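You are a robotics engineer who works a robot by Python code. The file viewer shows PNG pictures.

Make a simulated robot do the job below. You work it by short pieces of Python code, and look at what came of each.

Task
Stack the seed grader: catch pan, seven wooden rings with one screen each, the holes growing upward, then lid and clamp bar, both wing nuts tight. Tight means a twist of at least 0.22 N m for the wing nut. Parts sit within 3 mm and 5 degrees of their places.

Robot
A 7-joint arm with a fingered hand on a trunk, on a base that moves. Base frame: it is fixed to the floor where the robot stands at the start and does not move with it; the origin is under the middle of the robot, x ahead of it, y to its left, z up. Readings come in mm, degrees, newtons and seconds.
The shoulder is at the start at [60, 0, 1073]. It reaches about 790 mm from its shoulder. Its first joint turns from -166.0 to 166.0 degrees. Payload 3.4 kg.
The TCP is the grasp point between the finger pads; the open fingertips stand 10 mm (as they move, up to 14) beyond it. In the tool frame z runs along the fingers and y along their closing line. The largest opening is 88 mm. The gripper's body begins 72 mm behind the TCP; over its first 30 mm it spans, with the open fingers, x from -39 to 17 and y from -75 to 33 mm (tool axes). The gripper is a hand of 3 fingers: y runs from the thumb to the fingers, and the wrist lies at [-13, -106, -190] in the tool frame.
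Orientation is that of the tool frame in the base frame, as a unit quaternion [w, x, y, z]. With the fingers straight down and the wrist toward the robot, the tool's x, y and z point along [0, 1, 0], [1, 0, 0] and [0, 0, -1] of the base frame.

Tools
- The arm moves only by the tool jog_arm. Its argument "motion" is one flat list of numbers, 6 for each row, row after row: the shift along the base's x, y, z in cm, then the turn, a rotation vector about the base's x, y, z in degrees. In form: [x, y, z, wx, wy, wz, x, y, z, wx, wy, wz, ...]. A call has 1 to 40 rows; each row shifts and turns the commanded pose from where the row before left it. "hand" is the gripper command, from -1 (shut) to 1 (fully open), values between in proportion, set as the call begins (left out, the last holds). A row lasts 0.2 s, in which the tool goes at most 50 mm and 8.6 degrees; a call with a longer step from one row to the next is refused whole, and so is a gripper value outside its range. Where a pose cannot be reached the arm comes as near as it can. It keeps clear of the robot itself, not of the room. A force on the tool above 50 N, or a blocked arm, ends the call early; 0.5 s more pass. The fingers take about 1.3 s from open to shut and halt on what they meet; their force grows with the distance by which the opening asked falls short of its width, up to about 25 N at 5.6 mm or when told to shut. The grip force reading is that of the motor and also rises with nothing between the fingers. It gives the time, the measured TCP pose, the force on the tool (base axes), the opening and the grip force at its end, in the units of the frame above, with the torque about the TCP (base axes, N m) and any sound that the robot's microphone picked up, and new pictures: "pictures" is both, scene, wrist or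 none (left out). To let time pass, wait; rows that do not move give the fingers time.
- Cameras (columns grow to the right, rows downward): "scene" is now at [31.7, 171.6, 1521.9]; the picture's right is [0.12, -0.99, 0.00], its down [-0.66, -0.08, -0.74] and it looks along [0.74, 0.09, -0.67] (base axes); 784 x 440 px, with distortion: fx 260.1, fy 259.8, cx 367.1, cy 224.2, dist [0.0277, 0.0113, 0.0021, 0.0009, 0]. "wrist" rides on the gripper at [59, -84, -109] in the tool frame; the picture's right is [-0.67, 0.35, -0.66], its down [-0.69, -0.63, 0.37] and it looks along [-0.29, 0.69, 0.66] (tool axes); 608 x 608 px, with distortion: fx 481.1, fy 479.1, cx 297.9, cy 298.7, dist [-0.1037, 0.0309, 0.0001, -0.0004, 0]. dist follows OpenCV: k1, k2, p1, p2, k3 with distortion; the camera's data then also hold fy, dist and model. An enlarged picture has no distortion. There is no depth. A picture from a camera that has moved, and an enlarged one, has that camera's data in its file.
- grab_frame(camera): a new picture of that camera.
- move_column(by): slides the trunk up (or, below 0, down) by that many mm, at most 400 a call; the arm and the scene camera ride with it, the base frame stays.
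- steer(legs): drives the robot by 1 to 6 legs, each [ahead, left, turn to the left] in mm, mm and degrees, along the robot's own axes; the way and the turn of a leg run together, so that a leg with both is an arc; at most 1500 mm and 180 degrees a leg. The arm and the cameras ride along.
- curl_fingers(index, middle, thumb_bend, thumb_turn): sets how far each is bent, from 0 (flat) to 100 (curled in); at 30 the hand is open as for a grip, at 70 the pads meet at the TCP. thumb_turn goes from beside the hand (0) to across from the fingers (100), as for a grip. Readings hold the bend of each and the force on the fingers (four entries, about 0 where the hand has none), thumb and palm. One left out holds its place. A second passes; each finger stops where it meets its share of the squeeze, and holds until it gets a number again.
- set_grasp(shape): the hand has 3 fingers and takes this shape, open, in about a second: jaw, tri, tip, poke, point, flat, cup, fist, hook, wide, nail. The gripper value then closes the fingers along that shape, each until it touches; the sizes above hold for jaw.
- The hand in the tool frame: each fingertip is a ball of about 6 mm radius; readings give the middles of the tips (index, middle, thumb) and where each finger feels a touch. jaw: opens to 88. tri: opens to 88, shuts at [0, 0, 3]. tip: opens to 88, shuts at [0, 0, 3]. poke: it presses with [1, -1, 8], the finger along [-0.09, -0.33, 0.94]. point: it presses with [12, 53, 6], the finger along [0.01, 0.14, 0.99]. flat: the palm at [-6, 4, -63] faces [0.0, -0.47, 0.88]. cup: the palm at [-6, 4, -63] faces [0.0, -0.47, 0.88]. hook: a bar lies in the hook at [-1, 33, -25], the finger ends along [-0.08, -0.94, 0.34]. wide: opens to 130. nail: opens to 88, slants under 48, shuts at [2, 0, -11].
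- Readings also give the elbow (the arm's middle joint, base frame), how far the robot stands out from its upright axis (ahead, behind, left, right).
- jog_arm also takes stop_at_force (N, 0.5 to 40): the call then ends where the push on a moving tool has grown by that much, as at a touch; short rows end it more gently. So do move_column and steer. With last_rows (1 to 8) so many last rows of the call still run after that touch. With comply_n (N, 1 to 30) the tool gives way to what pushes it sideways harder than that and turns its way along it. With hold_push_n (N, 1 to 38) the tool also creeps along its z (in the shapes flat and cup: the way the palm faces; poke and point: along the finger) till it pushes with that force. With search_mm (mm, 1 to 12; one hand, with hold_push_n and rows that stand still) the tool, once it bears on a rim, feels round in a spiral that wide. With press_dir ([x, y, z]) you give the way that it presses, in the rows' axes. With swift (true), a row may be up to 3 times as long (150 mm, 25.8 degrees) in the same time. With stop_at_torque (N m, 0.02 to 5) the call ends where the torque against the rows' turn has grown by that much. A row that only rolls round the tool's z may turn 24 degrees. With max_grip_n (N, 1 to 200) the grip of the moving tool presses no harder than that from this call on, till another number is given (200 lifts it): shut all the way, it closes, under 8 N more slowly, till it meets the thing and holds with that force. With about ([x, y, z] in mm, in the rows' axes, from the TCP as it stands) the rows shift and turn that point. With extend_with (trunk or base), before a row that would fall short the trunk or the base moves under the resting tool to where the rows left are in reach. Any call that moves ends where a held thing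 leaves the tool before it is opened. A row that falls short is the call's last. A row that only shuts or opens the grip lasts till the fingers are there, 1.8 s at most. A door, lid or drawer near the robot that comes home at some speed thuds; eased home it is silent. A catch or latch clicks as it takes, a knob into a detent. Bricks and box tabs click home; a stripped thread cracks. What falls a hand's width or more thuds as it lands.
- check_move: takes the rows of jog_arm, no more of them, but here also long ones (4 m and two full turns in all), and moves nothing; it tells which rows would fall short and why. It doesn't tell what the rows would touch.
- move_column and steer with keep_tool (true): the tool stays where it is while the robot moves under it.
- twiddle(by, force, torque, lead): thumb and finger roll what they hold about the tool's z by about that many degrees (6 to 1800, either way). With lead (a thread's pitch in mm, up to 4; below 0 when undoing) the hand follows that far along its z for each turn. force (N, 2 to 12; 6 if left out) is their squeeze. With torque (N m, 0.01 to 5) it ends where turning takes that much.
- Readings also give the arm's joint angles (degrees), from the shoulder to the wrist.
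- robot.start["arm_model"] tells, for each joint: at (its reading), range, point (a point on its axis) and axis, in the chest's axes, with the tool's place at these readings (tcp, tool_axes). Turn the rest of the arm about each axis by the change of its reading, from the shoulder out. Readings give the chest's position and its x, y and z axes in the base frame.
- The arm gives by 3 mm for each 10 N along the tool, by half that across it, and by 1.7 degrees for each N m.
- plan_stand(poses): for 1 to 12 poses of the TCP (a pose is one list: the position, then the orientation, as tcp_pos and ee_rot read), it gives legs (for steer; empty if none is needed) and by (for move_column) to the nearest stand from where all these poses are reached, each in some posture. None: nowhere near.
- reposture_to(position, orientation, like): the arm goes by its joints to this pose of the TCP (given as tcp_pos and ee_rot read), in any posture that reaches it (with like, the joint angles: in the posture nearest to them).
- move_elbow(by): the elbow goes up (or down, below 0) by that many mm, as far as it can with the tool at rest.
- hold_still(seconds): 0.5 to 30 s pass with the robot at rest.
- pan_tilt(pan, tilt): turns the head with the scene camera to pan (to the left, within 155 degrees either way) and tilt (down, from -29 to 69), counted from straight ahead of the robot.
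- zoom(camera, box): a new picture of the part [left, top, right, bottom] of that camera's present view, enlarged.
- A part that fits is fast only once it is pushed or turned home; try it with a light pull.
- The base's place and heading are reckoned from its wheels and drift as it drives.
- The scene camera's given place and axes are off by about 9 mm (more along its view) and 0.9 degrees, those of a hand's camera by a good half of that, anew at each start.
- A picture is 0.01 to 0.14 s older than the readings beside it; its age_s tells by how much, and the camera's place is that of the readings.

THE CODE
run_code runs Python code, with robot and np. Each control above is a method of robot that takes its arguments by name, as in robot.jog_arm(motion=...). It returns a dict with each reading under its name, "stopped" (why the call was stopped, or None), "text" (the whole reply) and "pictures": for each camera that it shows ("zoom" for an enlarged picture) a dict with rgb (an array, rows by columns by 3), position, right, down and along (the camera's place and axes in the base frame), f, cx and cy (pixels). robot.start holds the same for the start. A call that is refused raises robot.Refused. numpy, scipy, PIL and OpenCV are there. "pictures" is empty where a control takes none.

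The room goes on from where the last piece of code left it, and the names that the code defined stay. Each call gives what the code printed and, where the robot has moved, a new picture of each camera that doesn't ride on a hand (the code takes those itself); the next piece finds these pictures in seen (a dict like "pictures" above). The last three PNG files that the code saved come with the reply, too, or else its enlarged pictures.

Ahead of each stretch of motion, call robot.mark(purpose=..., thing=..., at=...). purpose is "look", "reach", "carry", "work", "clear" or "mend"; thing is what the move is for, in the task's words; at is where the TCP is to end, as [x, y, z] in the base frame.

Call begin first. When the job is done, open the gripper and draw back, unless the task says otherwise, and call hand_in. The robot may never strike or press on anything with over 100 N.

Request:
begin()

```text
The code runs in /workdir/runs/start0.
time_s: 0.0
tcp_pos: [438.6, 391.2, 1061.2]
ee_rot: [0.001, 0.707, 0.708, 0.001]
contact_force: [0.3, 0.3, 0.7]
torque: [0.0, 0.0, 0.02]
grip_width: 87.3
grasp_force: 0.1
shape: jaw
bend: [30.0, 30.0, 30.0, 97.0]
finger forces: [0.1, 0.0, 0.0, 0.0, 0.1, 0.0]
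fingertips: [[6.2, 49.0, 2.1], [-9.3, 50.0, 2.9], [-0.2, -49.7, 1.0]]
joint angles: [83.0, -51.9, 102.5, 74.1, 31.4, 57.8, 32.4]
elbow: [68.1, 210.6, 1226.4]
trunk travel left (down, up): [-546.0, 44.0]
robot x, y, heading: [0.3, 1.1, -0.0]
stands out: [502.0, 245.0, 468.0, 237.0]
chest position: [-1.3, 2.8, 1073.3]
chest axes: [[1.0, 0.0, 0.0005], [0.0, 1.0, -0.0014], [-0.0005, 0.0014, 1.0]]
head pan, tilt: [7.1, 41.9]
at 0 s; pictures: scene
```

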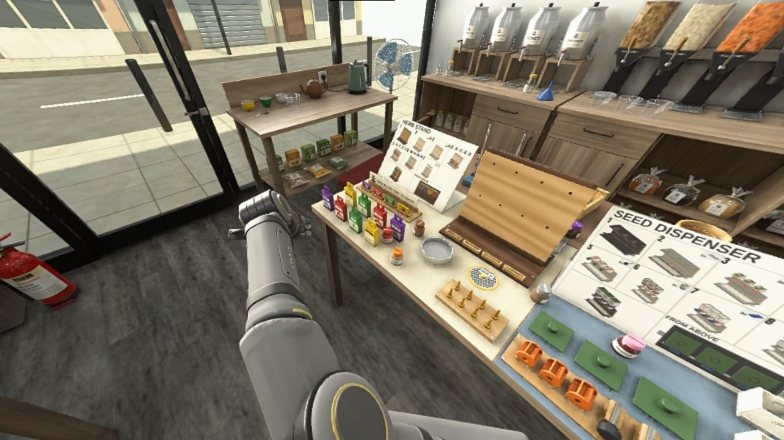

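```python
import json
print({k:(v if k not in('pictures',) else list(v.keys())) for k,v in robot.start.items() if k!='text'})
r=robot.zoom(camera='scene',box=[300,110,620,360])
r=robot.zoom(camera='scene',box=[500,180,784,440])
```

```text
{'stopped': None, 'time_s': 0.0, 'tcp_pos': [438.6, 391.2, 1061.2], 'ee_rot': [0.001, 0.707, 0.708, 0.001], 'contact_force': [0.3, 0.3, 0.7], 'torque': [0.0, 0.0, 0.02], 'grip_width': 87.3, 'grasp_force': 0.1, 'shape': 'jaw', 'bend': [30.0, 30.0, 30.0, 97.0], 'finger forces': [0.1, 0.0, 0.0, 0.0, 0.1, 0.0], 'fingertips': [[6.2, 49.0, 2.1], [-9.3, 50.0, 2.9], [-0.2, -49.7, 1.0]], 'joint angles': [83.0, -51.9, 102.5, 74.1, 31.4, 57.8, 32.4], 'elbow': [68.1, 210.6, 1226.4], 'trunk travel left (down, up)': [-546.0, 44.0], 'robot x, y, heading': [0.3, 1.1, -0.0], 'stands out': [502.0, 245.0, 468.0, 237.0], 'chest position': [-1.3, 2.8, 1073.3], 'chest axes': [[1.0, 0.0, 0.0005], [0.0, 1.0, -0.0014], [-0.0005, 0.0014, 1.0]], 'head pan, tilt': [7.1, 41.9], 'pictures': ['scene', 'wrist'], 'arm_model': {'at': [83.02, -51.91, 102.47, 74.14, 31.42, 57.8, 32.44], 'range': [[-164.0, 164.0], [-84.0, 118.0], [-147.0, 147.0], [2.0, 147.0], [-164.0, 164.0], [-115.0, 115.0], [-172.0, 172.0]], 'point': [[60.5, -1.3, -153.2], [60.6, -1.5, 0.3], [53.1, 59.5, 48.6], [68.4, 210.3, 155.4], [144.9, 278.9, 177.9], [333.0, 374.9, 179.0], [375.1, 375.1, 123.1]], 'axis': [[-0.0005, 0.0014, -1.0], [0.9926, 0.1214, -0.0004], [-0.0953, 0.7804, 0.618], [-0.2879, 0.5727, -0.7675], [0.8906, 0.4547, 0.0053], [-0.4292, 0.8443, -0.3209], [0.6019, 0.0024, -0.7986]], 'slides': [False, False, False, False, False, False, False], 'tcp': [438.9, 388.1, -10.7], 'tool_axes': [[-0.001, 1.0, 0.0023], [1.0, 0.001, 0.0001], [0.0, 0.0023, -1.0]]}}
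at 0 s; pictures: 002_zoom.png, 003_zoom.png
```

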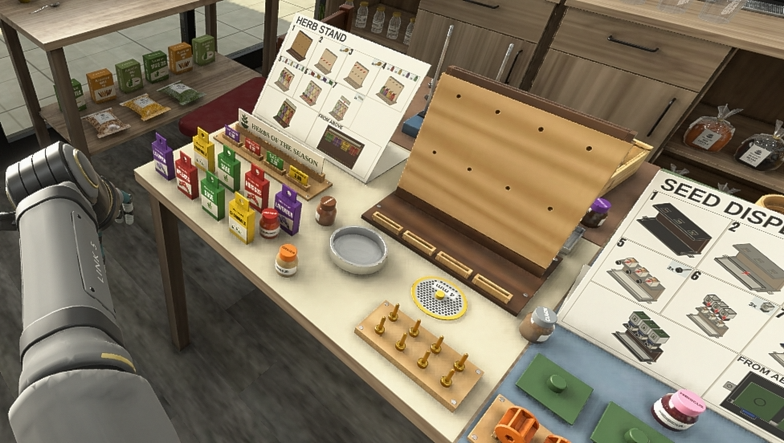

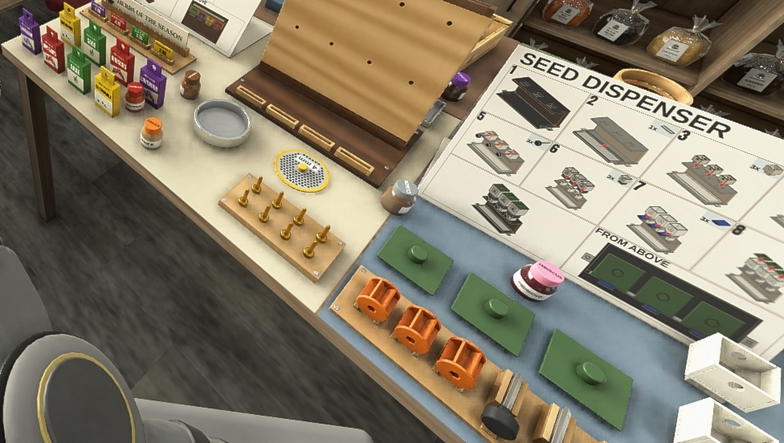

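```python
from PIL import Image
import cv2
def save(p,name):
    Image.fromarray(np.asarray(p['rgb']).astype(np.uint8)).save(name)
robot.mark(purpose='look',thing='seed grader parts',at=[438.6,391.2,1061.2])
S0=robot.start['pictures']['scene']
r=robot.pan_tilt(pan=-45,tilt=30); S1=r['pictures']['scene']; save(S1,'a1.png')
print(r['text'])
print({k:v for k,v in S1.items() if k!='rgb'})
```

```text
time_s: 1.6
tcp_pos: [438.6, 391.5, 1061.1]
ee_rot: [0.001, 0.707, 0.708, 0.001]
contact_force: [-0.3, 0.1, -0.6]
torque: [-0.01, -0.03, 0.01]
grip_width: 87.3
grasp_force: 0.1
shape: jaw
bend: [30.0, 30.0, 30.0, 97.0]
finger forces: [0.1, 0.1, 0.1, 0.0, 0.0, 0.1]
fingertips: [[6.2, 49.0, 2.1], [-9.3, 50.0, 2.9], [-0.2, -49.7, 1.0]]
joint angles: [83.1, -52.0, 102.5, 74.0, 31.4, 57.9, 32.5]
elbow: [68.1, 210.6, 1226.4]
trunk travel left (down, up): [-546.0, 44.0]
robot x, y, heading: [0.3, 1.1, -0.0]
stands out: [502.0, 245.0, 469.0, 237.0]
chest position: [-1.3, 2.8, 1073.3]
chest axes: [[1.0, 0.0, 0.0005], [0.0, 1.0, -0.0014], [-0.0005, 0.0014, 1.0]]
head pan, tilt: [-44.9, 30.0]
{'position': array([  11.1,   88.4, 1542.2]), 'right': array([-7.058e-01, -7.084e-01,  6.000e-04]), 'down': array([-0.354 ,  0.352 , -0.8665]), 'along': array([ 0.6136, -0.6117, -0.4992]), 'f': 260.1, 'cx': 367.1, 'cy': 224.2, 'fy': 259.8, 'dist': array([0.0277, 0.0113, 0.0021, 0.0009, 0.    ]), 'model': 'radial', 'age_s': 0.032}
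at 2 s; pictures: scene, a1.png
```

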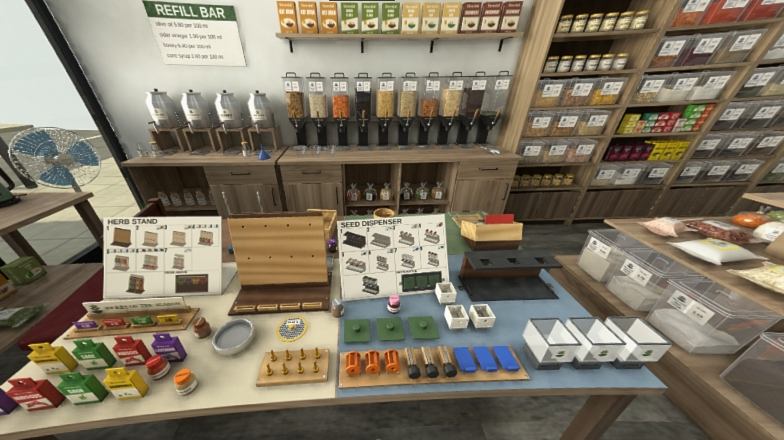

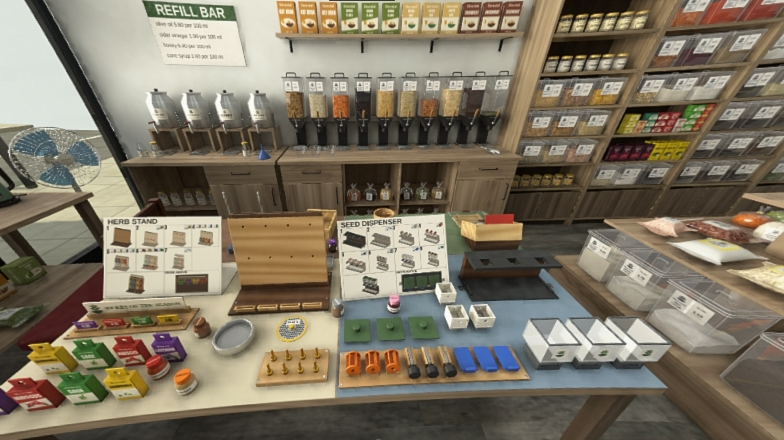

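```python
r=robot.zoom(camera='scene',box=[200,295,330,375]); save(r['pictures']['zoom'],'a1.png')
r=robot.zoom(camera='scene',box=[180,160,400,300]); save(r['pictures']['zoom'],'a2.png')
r=robot.zoom(camera='scene',box=[380,160,620,320]); save(r['pictures']['zoom'],'a3.png')
print({k:v for k,v in r['pictures']['zoom'].items() if k!='rgb'})
```

```text
{'position': array([  11.1,   88.4, 1542.2]), 'right': array([-7.058e-01, -7.084e-01,  6.000e-04]), 'down': array([-0.354 ,  0.352 , -0.8665]), 'along': array([ 0.6136, -0.6117, -0.4992]), 'f': 722.8, 'cx': 34.9, 'cy': 178.6, 'age_s': 0.032}
at 2 s; pictures: a1.png, a2.png, a3.png
```

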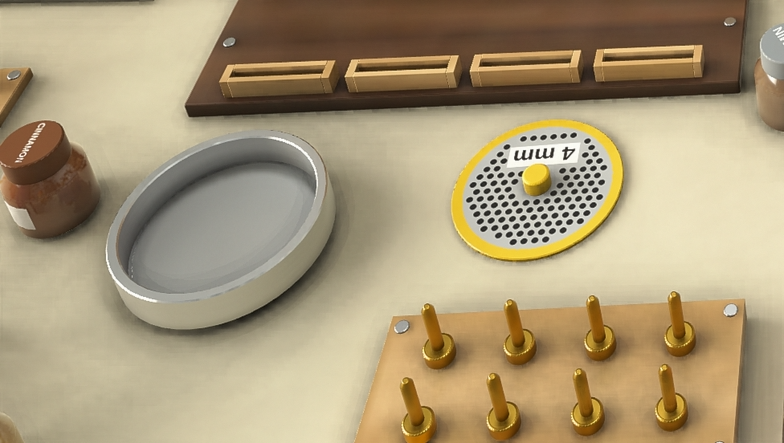

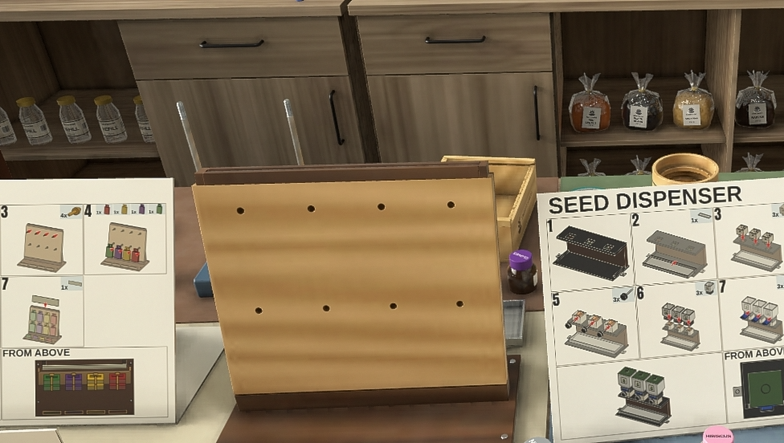

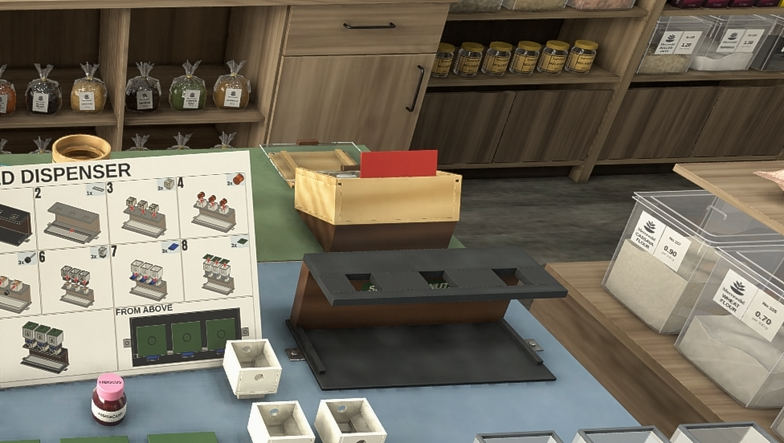

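```python
r=robot.pan_tilt(pan=-105,tilt=35); S2=r['pictures']['scene']; save(S2,'a1.png')
r=robot.pan_tilt(pan=20,tilt=30); S3=r['pictures']['scene']; save(S3,'a2.png')
```

```text
at 6 s; pictures: scene, a1.png, a2.png
```

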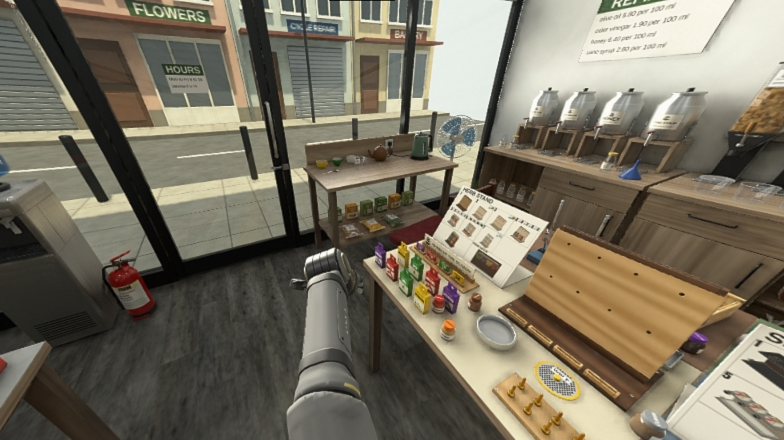

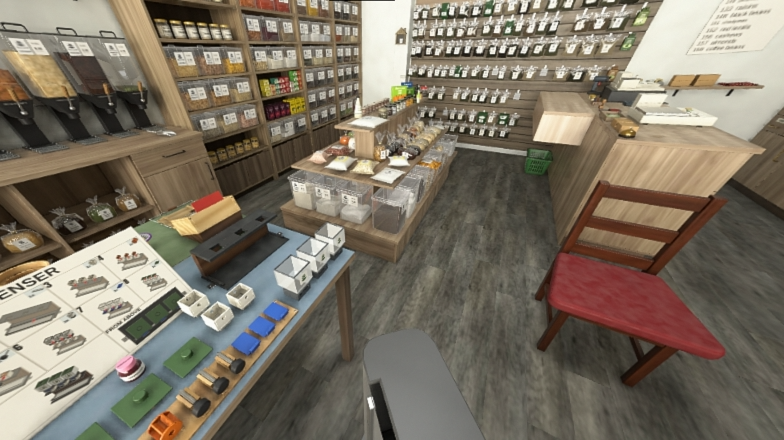

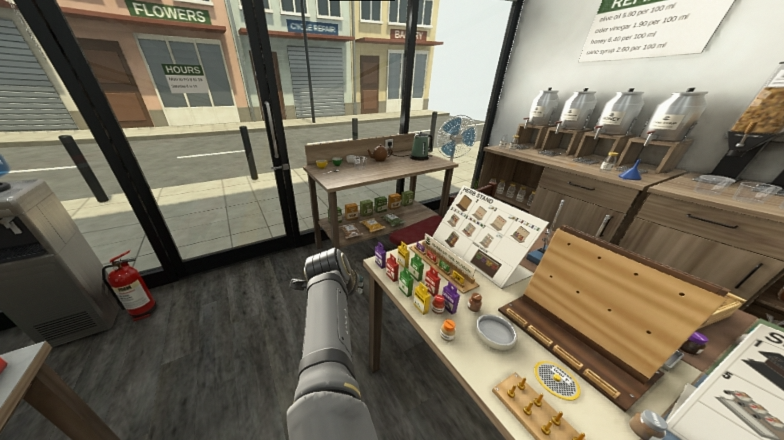

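```python
def K_of(p):
    return np.array([[p['f'],0,p['cx']],[0,p.get('fy',p['f']),p['cy']],[0,0,1.]])
def D_of(p):
    d=p.get('dist',None)
    return np.zeros(5) if d is None else np.asarray(d,float)
def R_of(p):
    return np.array([p['right'],p['down'],p['along']],float)
def ray(p,u,v):
    pts=cv2.undistortPointsIter(np.array([[[u,v]]],float),K_of(p),D_of(p),None,None,(cv2.TERM_CRITERIA_COUNT|cv2.TERM_CRITERIA_EPS,50,1e-9))[0,0]
    d=R_of(p).T@np.array([pts[0],pts[1],1.])
    return np.asarray(p['position'],float),d/np.linalg.norm(d)
def onz(p,u,v,z):
    o,d=ray(p,u,v); t=(z-o[2])/d[2]; return o+t*d
def proj(p,X):
    X=np.atleast_2d(np.asarray(X,float))
    c=(X-np.asarray(p['position'],float))@R_of(p).T
    x=c[:,0]/c[:,2]; y=c[:,1]/c[:,2]
    k1,k2,p1,p2,k3=D_of(p)
    r2=x*x+y*y; s=1+k1*r2+k2*r2*r2+k3*r2**3
    xd=x*s+2*p1*x*y+p2*(r2+2*x*x); yd=y*s+p1*(r2+2*y*y)+2*p2*x*y
    K=K_of(p)
    uv=np.stack([K[0,0]*xd+K[0,2],K[1,1]*yd+K[1,2]],1)
    uv[c[:,2]<=1]=-1e4
    return uv
def ortho(p,z,x0,x1,y0,y1,s):
    # picture: up = +x, left = +y ; s mm per px
    xs=np.arange(x1,x0,-s); ys=np.arange(y1,y0,-s)
    XX,YY=np.meshgrid(xs,ys,indexing='ij')
    uv=proj(p,np.stack([XX.ravel(),YY.ravel(),np.full(XX.size,z)],1)).astype(np.float32)
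    m=uv.reshape(len(xs),len(ys),2)
    return cv2.remap(np.asarray(p['rgb']).astype(np.uint8),m[...,0],m[...,1],cv2.INTER_CUBIC,borderValue=0)
def tri(rays):
    A=np.zeros((3,3));b=np.zeros(3)
    for o,d in rays:
        M=np.eye(3)-np.outer(d,d);A+=M;b+=M@o
    X=np.linalg.solve(A,b)
    return X,[np.linalg.norm(np.cross(X-o,d)) for o,d in rays]
np.set_printoptions(precision=1,suppress=True)
print('leg foot S0',onz(S0,338,307,0),' S3',onz(S3,374,372,0),' S2 other leg',onz(S2,348,361,0))
for z in (700,750,800,850,900):
    print(z,onz(S0,311,206,z),onz(S3,363,260,z),onz(S2,356,252,z),onz(S1,667,387,z))
```

```text
leg foot S0 [900.3 467.2   0. ]  S3 [909.8 466.7   0. ]  S2 other leg [-183.7 -736.6    0. ]
700 [1045.7  587.3  700. ] [1047.   583.5  700. ] [-281. -873.  700.] [-284.  -892.8  700. ]
750 [984.  562.1 750. ] [986.9 560.4 750. ] [-269.3 -816.7  750. ] [-266.5 -834.5  750. ]
800 [922.3 536.8 800. ] [926.8 537.3 800. ] [-257.6 -760.4  800. ] [-248.9 -776.3  800. ]
850 [860.7 511.5 850. ] [866.7 514.3 850. ] [-246.  -704.2  850. ] [-231.4 -718.   850. ]
900 [799.  486.2 900. ] [806.5 491.2 900. ] [-234.3 -647.9  900. ] [-213.9 -659.8  900. ]
at 6 s; pictures: none, as the robot has not moved
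```

```python
from PIL import ImageDraw
def mosaic(ps,z,x0,x1,y0,y1,s,grid=500):
    out=None
    for p in ps:
        im=ortho(p,z,x0,x1,y0,y1,s)
        if out is None: out=im
        else:
            m=out.sum(2)==0; out[m]=im[m]
    I=Image.fromarray(out); d=ImageDraw.Draw(I)
    if grid:
        for x in np.arange(np.ceil(x0/grid)*grid,x1,grid):
            r_=(x1-x)/s; d.line([(0,r_),(I.width,r_)],fill=(0,255,255),width=1); d.text((2,r_),'x%d'%x,fill=(255,255,0))
        for y in np.arange(np.ceil(y0/grid)*grid,y1,grid):
            c_=(y1-y)/s; d.line([(c_,0),(c_,I.height)],fill=(0,255,255),width=1); d.text((c_+2,2),'y%d'%y,fill=(255,255,0))
    return I
mosaic([S1,S3,S2,S0],0,-2500,3500,-4000,2500,6).save('a1.png')
mosaic([S1,S3,S2,S0],800,-1500,3000,-2500,1500,4).save('a2.png')
```

```text
at 6 s; pictures: a1.png, a2.png
```

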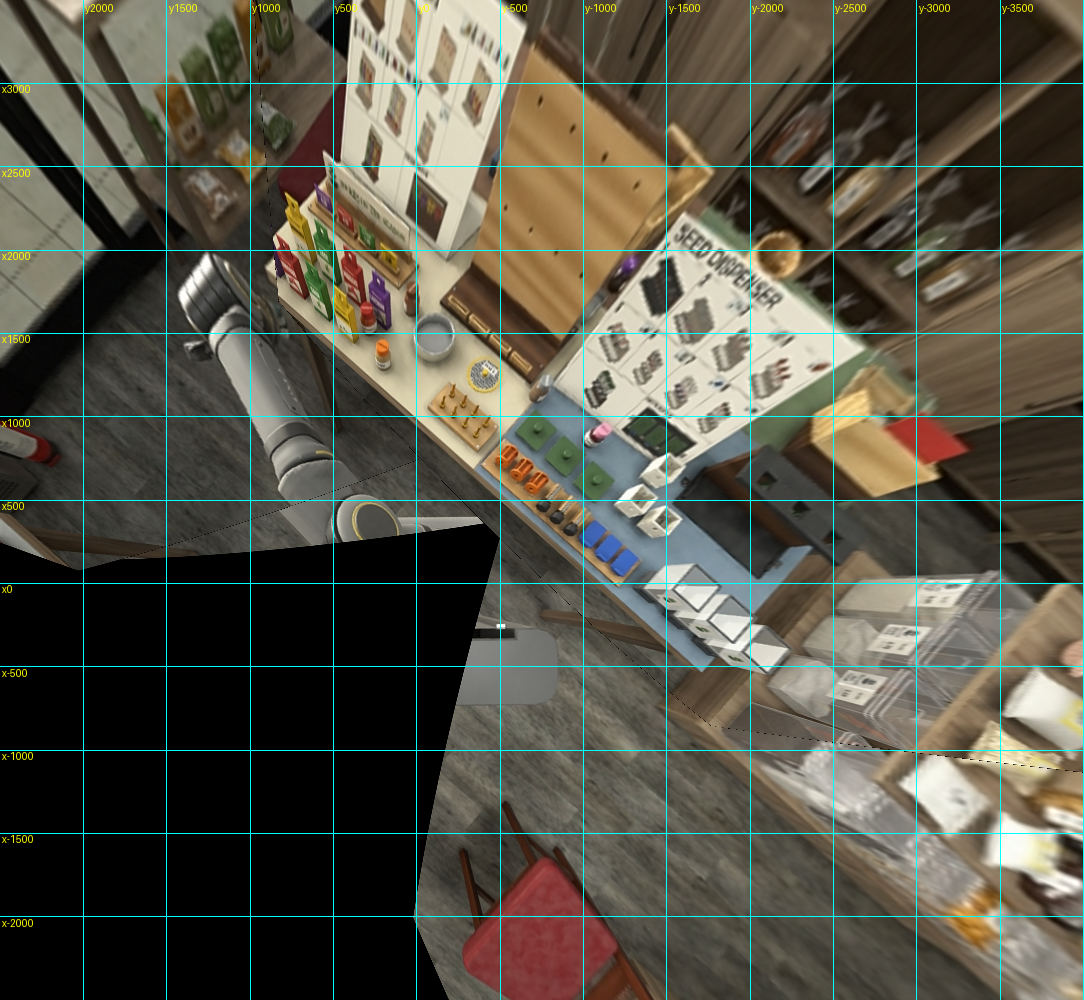

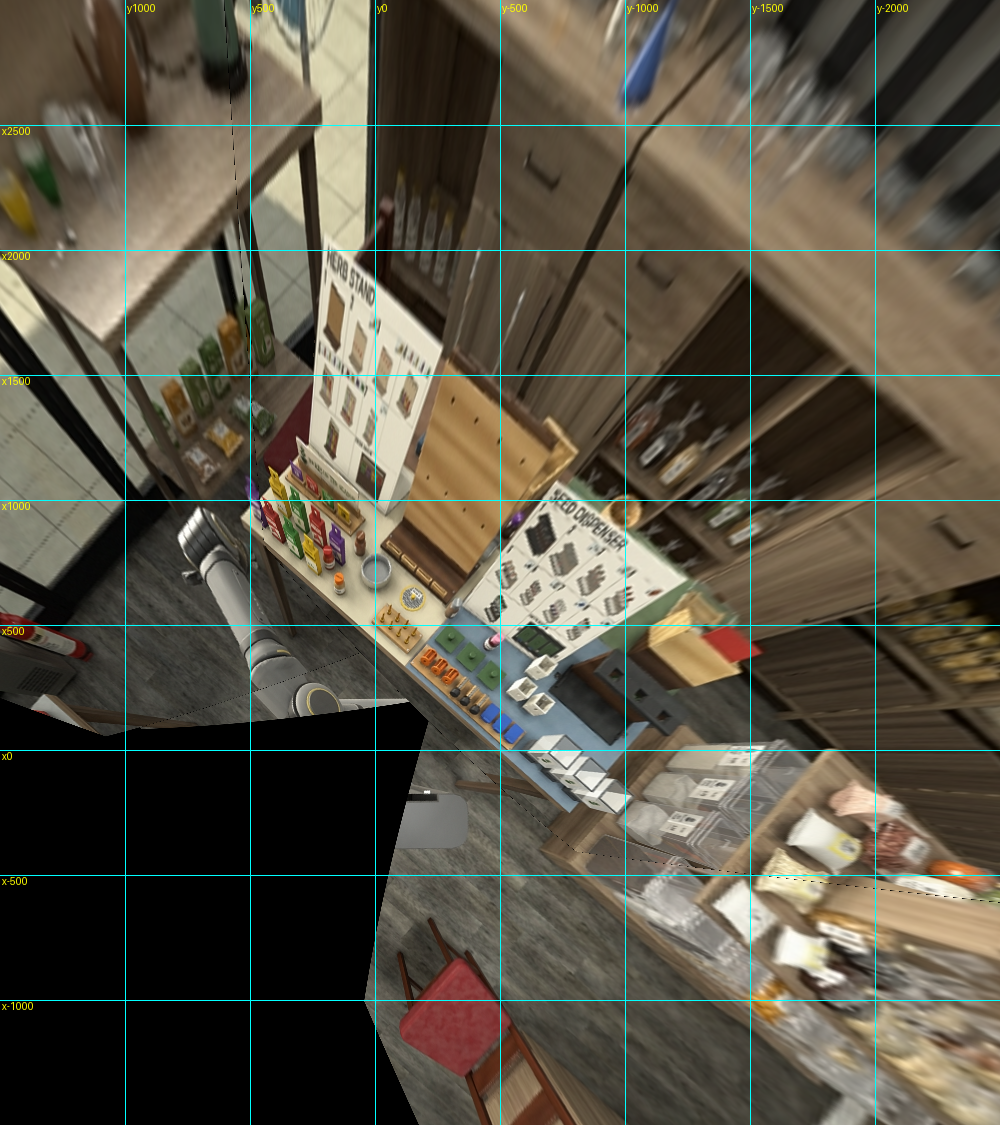

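```python
r=robot.zoom(camera='scene',box=[290,130,560,300]); save(r['pictures']['zoom'],'a1.png')
TH=np.radians(-41.8)
def ortho2(p,z,th,x0,x1,y0,y1,s,org=(0,0)):
    xs=np.arange(x1,x0,-s); ys=np.arange(y1,y0,-s)
    XX,YY=np.meshgrid(xs,ys,indexing='ij')
    X=org[0]+XX*np.cos(th)-YY*np.sin(th); Y=org[1]+XX*np.sin(th)+YY*np.cos(th)
    uv=proj(p,np.stack([X.ravel(),Y.ravel(),np.full(XX.size,z)],1)).astype(np.float32)
    m=uv.reshape(len(xs),len(ys),2)
    return cv2.remap(np.asarray(p['rgb']).astype(np.uint8),m[...,0],m[...,1],cv2.INTER_CUBIC,borderValue=0)
def mosaic2(ps,z,th,x0,x1,y0,y1,s,grid=500,org=(0,0)):
    out=None
    for p in ps:
        im=ortho2(p,z,th,x0,x1,y0,y1,s,org)
        if out is None: out=im
        else:
            m=cv2.dilate((out.sum(2)==0).astype(np.uint8),np.ones((3,3)))>0; m&=im.sum(2)>0; out[m]=im[m]
    I=Image.fromarray(out); d=ImageDraw.Draw(I,'RGBA')
    if grid:
        for x in np.arange(np.ceil(x0/grid)*grid,x1,grid):
            r_=(x1-x)/s; d.line([(0,r_),(I.width,r_)],fill=(0,255,255,110),width=1); d.text((2,r_),'x%d'%x,fill=(255,0,0))
        for y in np.arange(np.ceil(y0/grid)*grid,y1,grid):
            c_=(y1-y)/s; d.line([(c_,0),(c_,I.height)],fill=(0,255,255,110),width=1); d.text((c_+2,2),'y%d'%y,fill=(255,0,0))
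    return I
mosaic2([S1,S3,S2,S0],0,TH,-1500,3500,-3500,3500,6).save('a2.png')
mosaic2([S1,S3,S2,S0],800,TH,-500,3000,-2000,2500,4).save('a3.png')
```

```text
at 6 s; pictures: a1.png, a2.png, a3.png
```

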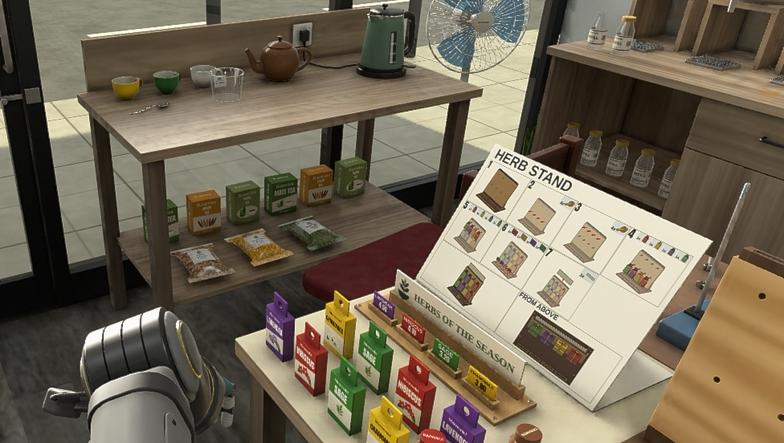

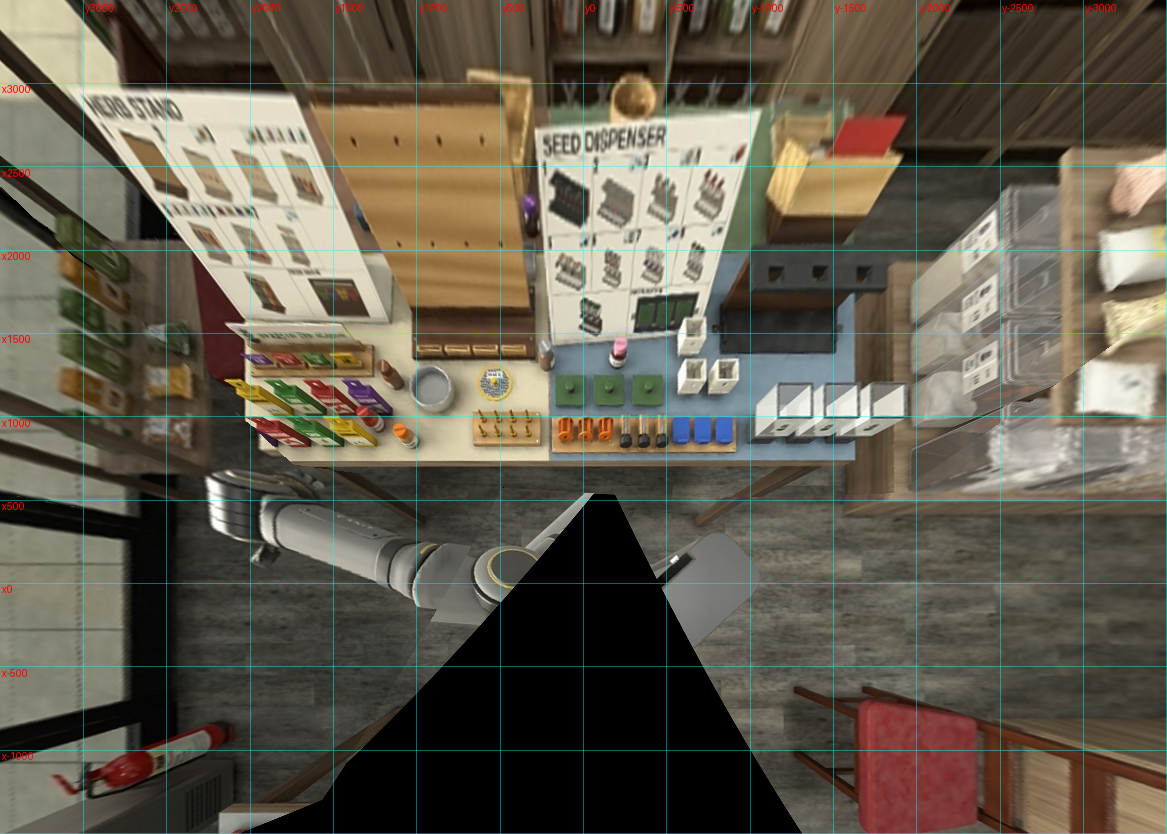

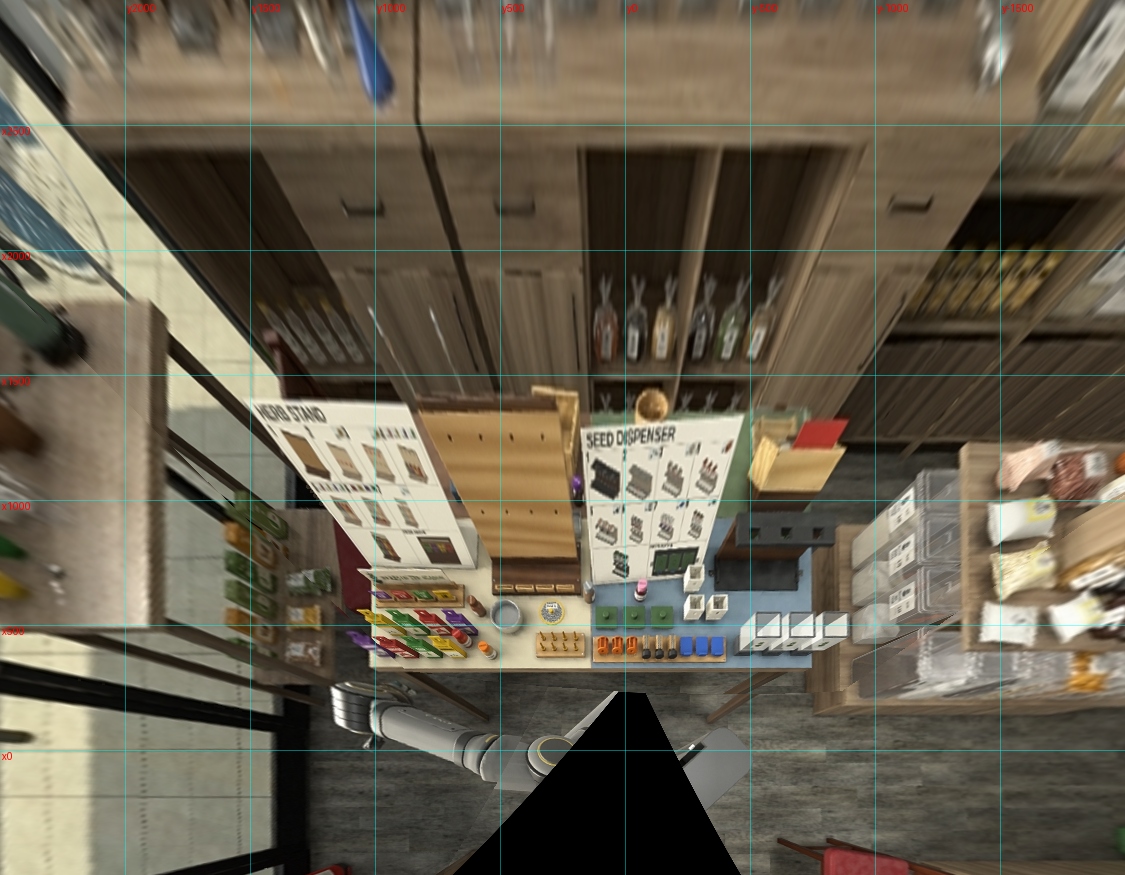

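```python
r=robot.pan_tilt(pan=-10,tilt=48); S4=r['pictures']['scene']
c=proj(S4,[[722,-2,810],[607,-148,803]]); print(c)
def zoom_at(cam,u,v,w,h=None):
    if h is None: h=w*440/784 if cam=='scene' else w
    r=robot.zoom(camera=cam,box=[int(round(u-w/2)),int(round(v-h/2)),int(round(u+w/2)),int(round(v+h/2))])
    return r['pictures']['zoom']
m=c.mean(0)
Z1=zoom_at('scene',m[0],m[1],130); save(Z1,'a1.png')
print({k:v for k,v in Z1.items() if k!='rgb'})
W0=robot.grab_frame(camera='wrist')['pictures']['wrist']; save(W0,'a2.png')
print({k:v for k,v in W0.items() if k!='rgb'})
```

```text
[[372.8 208.8]
 [418.3 227.2]]
{'position': array([  25.2,  144.8, 1512.2]), 'right': array([-0.2, -1. ,  0. ]), 'down': array([-0.7,  0.1, -0.7]), 'along': array([ 0.7, -0.1, -0.7]), 'f': 1574.3, 'cx': 218.3, 'cy': 262.3, 'age_s': 0.02}
{'position': array([ 352.9,  449.8, 1168.8]), 'right': array([ 0.3, -0.7,  0.7]), 'down': array([-0.6, -0.7, -0.4]), 'along': array([ 0.7, -0.3, -0.7]), 'f': 481.1, 'cx': 297.9, 'cy': 298.7, 'fy': 479.1, 'dist': array([-0.1,  0. ,  0. , -0. ,  0. ]), 'model': 'radial', 'age_s': 0.043}
at 7 s; pictures: scene, a1.png, a2.png
```

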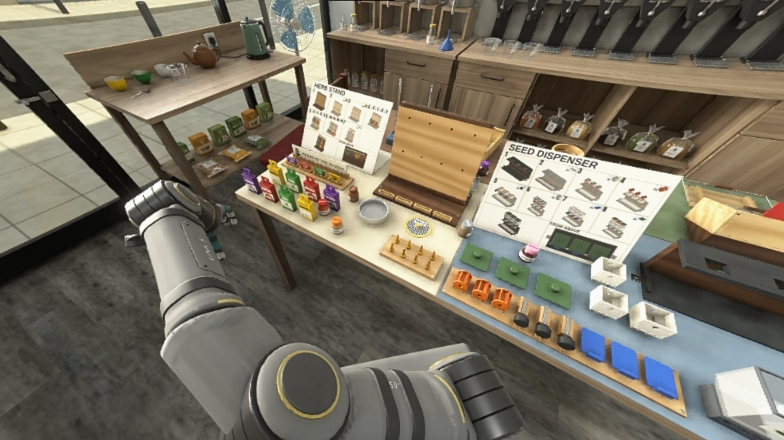

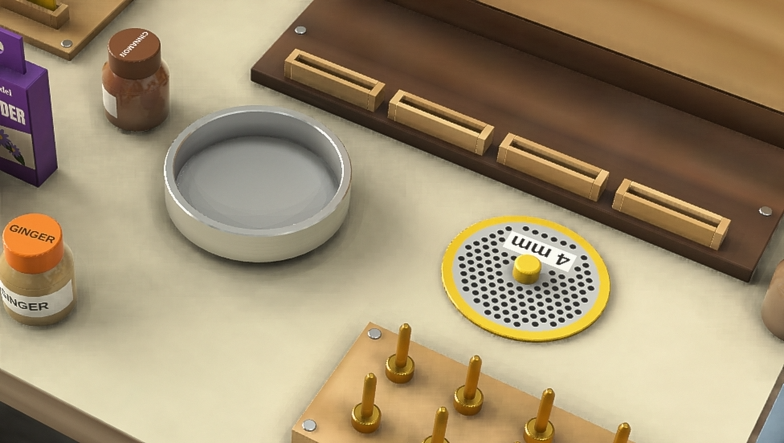

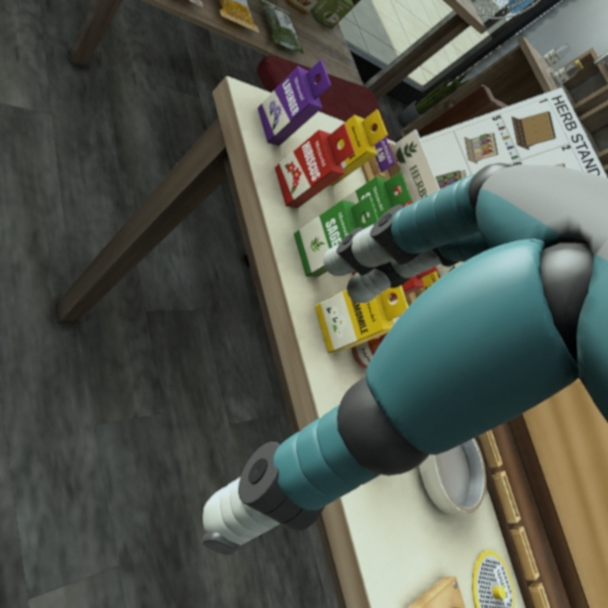

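```python
np.set_printoptions(precision=2,suppress=True)
ZW=zoom_at('wrist',480,530,150); save(ZW,'a1.png')
ZW2=zoom_at('wrist',240,100,100); save(ZW2,'a2.png')
Z2=zoom_at('scene',255,195,130); save(Z2,'a3.png')
print({k:v for k,v in ZW.items() if k!='rgb'}, ZW['rgb'].shape)
```

```text
{'position': array([ 352.9,  449.8, 1168.8]), 'right': array([ 0.35, -0.67,  0.66]), 'down': array([-0.63, -0.69, -0.37]), 'along': array([ 0.7 , -0.29, -0.66]), 'f': 1733.2, 'cx': -386.7, 'cy': -574.7, 'age_s': 0.043} (608, 608, 3)
at 7 s; pictures: a1.png, a2.png, a3.png
```

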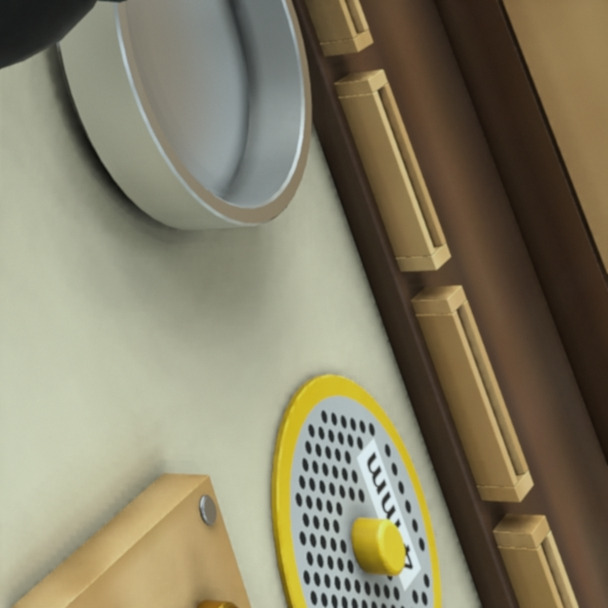

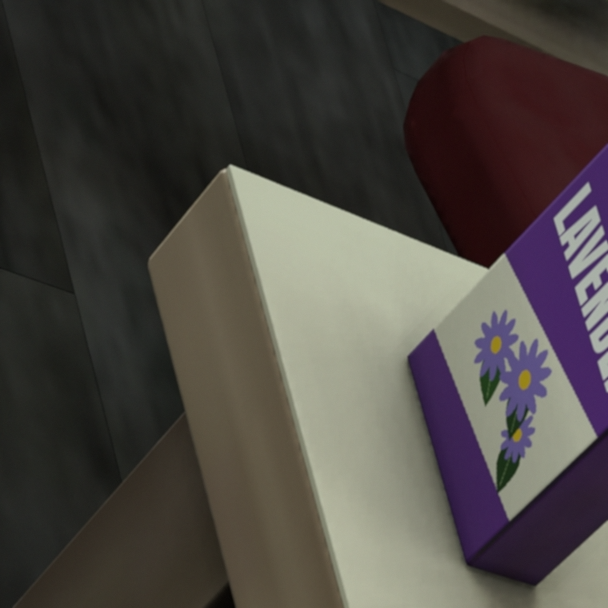

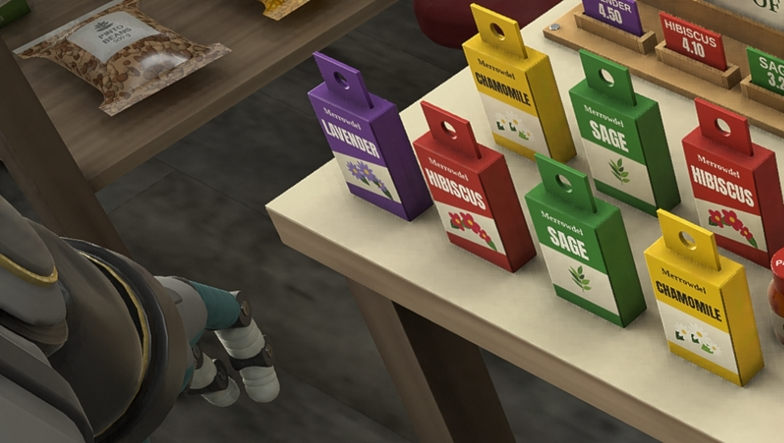

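```python
print('corner',tri([ray(Z2,266,206),ray(ZW2,230,165)]))
print('knob top',tri([ray(Z1,527,263),ray(ZW,391,548)]))
print('screw',tri([ray(Z1,374,333),ray(ZW,208,510)]))
def fitcirc(P):
    P=np.asarray(P)[:,:2]
    A=np.c_[2*P,np.ones(len(P))]; b=(P**2).sum(1)
    s=np.linalg.lstsq(A,b,rcond=None)[0]
    r=np.sqrt(s[2]+s[0]**2+s[1]**2)
    return s[:2],r,np.std(np.linalg.norm(P-s[:2],axis=1)-r)
def drawc(I,p,c,r,z,col=(255,0,0),sc=1):
    a=np.linspace(0,2*np.pi,120)
    uv=proj(p,np.c_[c[0]+r*np.cos(a),c[1]+r*np.sin(a),np.full(120,z)])*sc
    ImageDraw.Draw(I).line([tuple(x) for x in uv],fill=col,width=1)
def big(p,sc=2):
    im=np.asarray(p['rgb']).astype(np.uint8)
    return Image.fromarray(im).resize((im.shape[1]*sc,im.shape[0]*sc),Image.BICUBIC)
big(Z1).save('a1.png')
mosaic2([Z1],803,0,520,850,-260,120,0.4,grid=50).save('a2.png')
```

```text
corner (array([908.86, 531.01, 818.64]), [np.float64(5.683607598430343), np.float64(5.683607598430216)])
knob top (array([ 608.37, -145.41,  819.88]), [np.float64(1.771068263235435), np.float64(1.7710682632355095)])
screw (array([571.31, -43.02, 821.29]), [np.float64(2.1373871336698302), np.float64(2.137387133669622)])
at 7 s; pictures: a1.png, a2.png
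```

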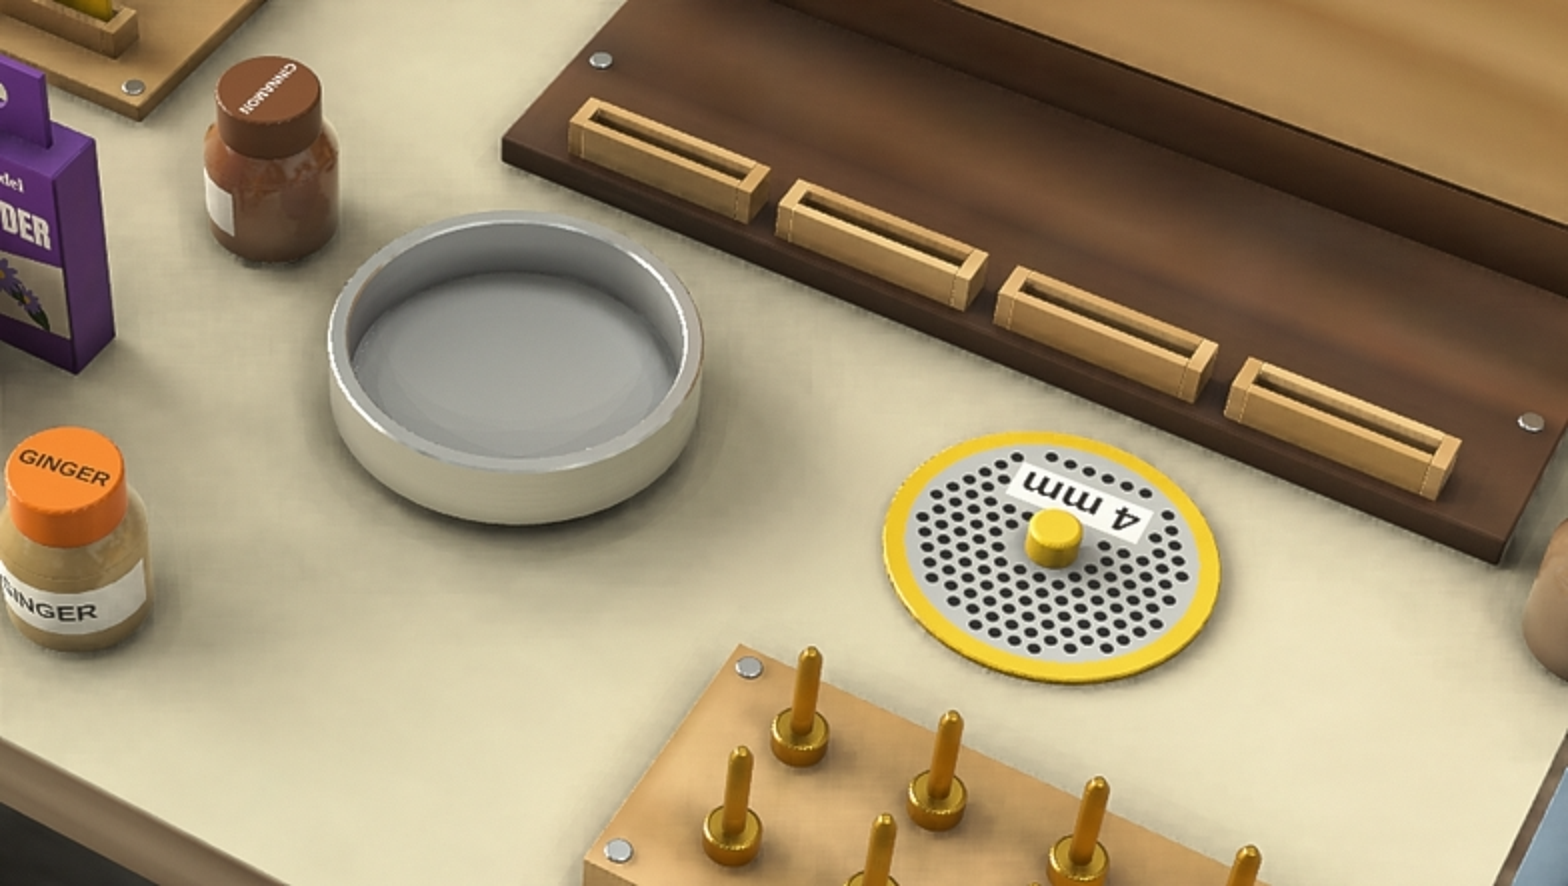

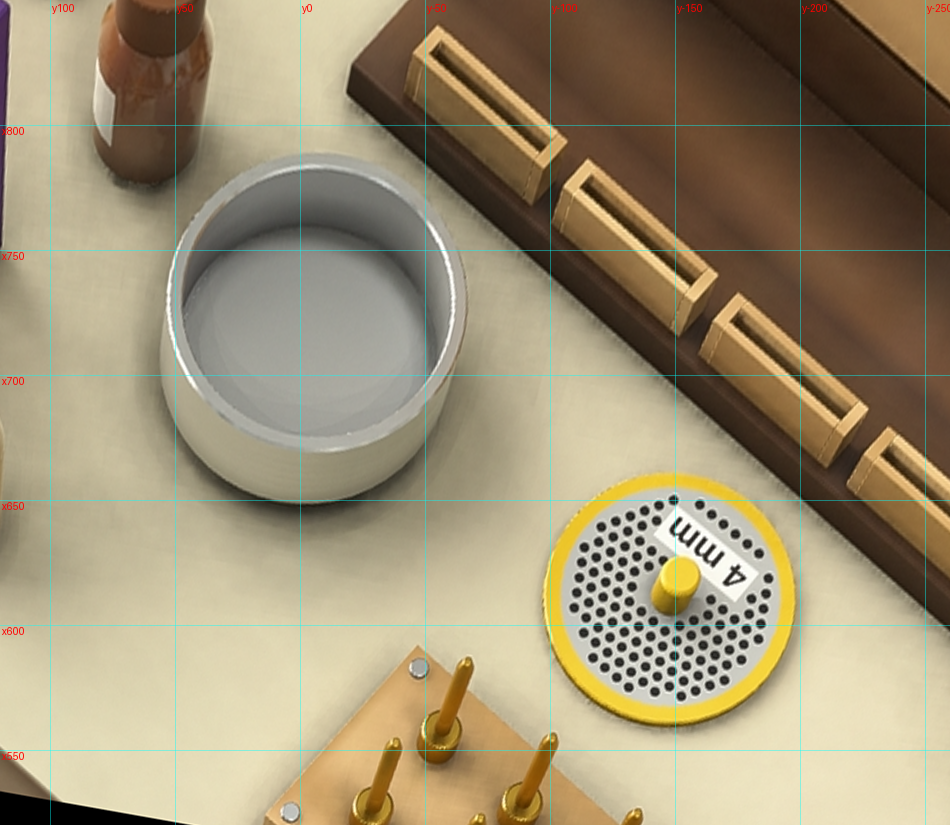

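```python
from scipy.spatial.transform import Rotation as Rot, Slerp
LAST=dict(robot.start); LOG=[]
def upd(r):
    global LAST
    if 'tcp_pos' in r: LAST=r; LOG.append({k:v for k,v in r.items() if k not in('pictures',)})
    return r
def q2R(q): return Rot.from_quat([q[1],q[2],q[3],q[0]]).as_matrix()
def R2q(R):
    q=Rot.from_matrix(R).as_quat(); return [float(q[3]),float(q[0]),float(q[1]),float(q[2])]
def Rdown(yaw,tilt=0.,roll=0.):
    # yaw about base z; tilt about tool x, roll about tool y (deg)
    R0=np.array([[0,1,0],[1,0,0],[0,0,-1.]]).T
    return Rot.from_euler('z',yaw,degrees=True).as_matrix()@R0@Rot.from_euler('xy',[tilt,roll],degrees=True).as_matrix()
def pos(): return np.array(LAST['tcp_pos'],float)
def ori(): return q2R(LAST['ee_rot'])
def hv(mm,full=88.): return float(np.clip(-1+2*mm/full,-1,1))
def show(r=None,keys=('time_s','stopped','tcp_pos','ee_rot','contact_force','torque','grip_width','grasp_force','finger forces','fingertips','joint angles')):
    r=r or LAST
    print(' | '.join('%s %s'%(k,r.get(k)) for k in keys))
    extra=[l for l in r.get('text','').split('\n') if l.split(':')[0] not in ('time_s','tcp_pos','ee_rot','contact_force','torque','grip_width','grasp_force','shape','bend','finger forces','fingertips','joint angles','elbow','trunk travel left (down, up)','robot x, y, heading','stands out','chest position','chest axes','head pan, tilt')]
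    if extra: print('   >>',' / '.join(extra))
def mkrows(wps,R1=None,vmax=42.,acc=14.,wmax=7.5,blend=40.,rot_span=(0,1),p0=None,R0=None):
    p0=pos() if p0 is None else np.asarray(p0,float); R0=ori() if R0 is None else R0
    P=[p0]+[np.asarray(w,float) for w in wps]
    pts=[P[0]]
    for i in range(1,len(P)-1):
        a,b,c=P[i-1],P[i],P[i+1]
        la,lc=np.linalg.norm(b-a),np.linalg.norm(c-b)
        if la<1e-6 or lc<1e-6: continue
        bl=blend[i-1] if np.ndim(blend) else blend
        s=b+(a-b)/la*min(bl,la/2); e=b+(c-b)/lc*min(bl,lc/2)
        for t in np.linspace(0,1,12): pts.append((1-t)**2*s+2*t*(1-t)*b+t*t*e)
    pts.append(P[-1]); pts=np.array(pts)
    cum=np.r_[0,np.cumsum(np.linalg.norm(np.diff(pts,axis=0),axis=1))]; L=cum[-1]
    rv=np.zeros(3) if R1 is None else Rot.from_matrix(R1@R0.T).as_rotvec(degrees=True)
    ang=np.linalg.norm(rv)
    for n in range(1,200):
        k=np.arange(n); v=np.minimum(np.minimum((k+0.7)*acc,(n-k-0.3)*acc),vmax)
        if v.sum()<L: continue
        f=np.r_[0,np.cumsum(v)]/v.sum()
        g=np.clip((f-rot_span[0])/(rot_span[1]-rot_span[0]),0,1)
        if ang*np.diff(g).max()<=wmax: break
    Q=np.stack([np.interp(f*L,cum,pts[:,j]) for j in range(3)],1) if L>1e-9 else np.repeat(p0[None],n+1,0)
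    return np.c_[np.diff(Q,axis=0)/10,np.diff(g)[:,None]*rv]
def jog(rows,**kw):
    rows=np.asarray(rows,float).reshape(-1,6)
    r=None
    for i in range(0,len(rows),40):
        k=dict(kw)
        if i+40<len(rows): k.pop('pictures',None)
        r=upd(robot.jog_arm(motion=[round(float(x),4) for x in rows[i:i+40].ravel()],**k))
        if r['stopped']: break
    return r
def go(wps,R1=None,vmax=42.,acc=14.,wmax=7.5,blend=40.,rot_span=(0,1),**kw):
    if np.ndim(wps)==1: wps=[wps]
    return jog(mkrows(wps,R1,vmax,acc,wmax,blend,rot_span),**kw)
def chk(wps,R1=None,**k):
    if np.ndim(wps)==1: wps=[wps]
    rows=mkrows(wps,R1,**k)
    while len(rows)>40:
        if len(rows)%2: rows=np.r_[rows,np.zeros((1,6))]
        rows=rows[0::2]+rows[1::2]
    return robot.check_move(motion=[float(x) for x in rows.ravel()])['text']
def wpic():
    p=robot.grab_frame(camera='wrist')['pictures']['wrist']; p['st']={k:v for k,v in LAST.items() if k!='pictures'}; return p
def spic():
    p=robot.grab_frame(camera='scene')['pictures']['scene']; p['st']={k:v for k,v in LAST.items() if k!='pictures'}; return p
upd(r) if 'tcp_pos' in r else None
W0['st']={k:v for k,v in LAST.items() if k!='pictures'}
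tgt=[606,-146,905]
print(chk([[590,-100,990],tgt],Rdown(0),blend=150))
robot.mark(purpose='reach',thing='4 mm screen',at=[608,-146,820])
r=go([[590,-110,990],tgt],Rdown(0),blend=150,hand=hv(30)); show()
W1=wpic(); save(W1,'a1.png')
```

```text
every row is in reach
fingertips at the last pose, as now bent (base frame): [[655.0, -143.0, 903.0], [656.0, -157.0, 902.0], [556.0, -148.0, 904.0]]
time_s 11.2 | stopped None | tcp_pos [604.3, -147.5, 905.5] | ee_rot [0.0, 0.707, 0.708, 0.001] | contact_force [-0.5, -0.3, 0.5] | torque [-0.01, -0.05, 0.0] | grip_width 31.1 | grasp_force 0.2 | finger forces [0.0, 0.1, 0.0, 0.0, 0.0, 0.0] | fingertips [[5.6, 21.0, 2.7], [-9.7, 20.6, 3.2], [0.4, -21.7, 1.7]] | joint angles [159.7, -60.6, 117.3, 85.3, 93.6, 50.4, -71.1]
   >> joints allow a turn about the tool's z of: [100.0, -20.0]
at 11 s; pictures: scene, a1.png
```

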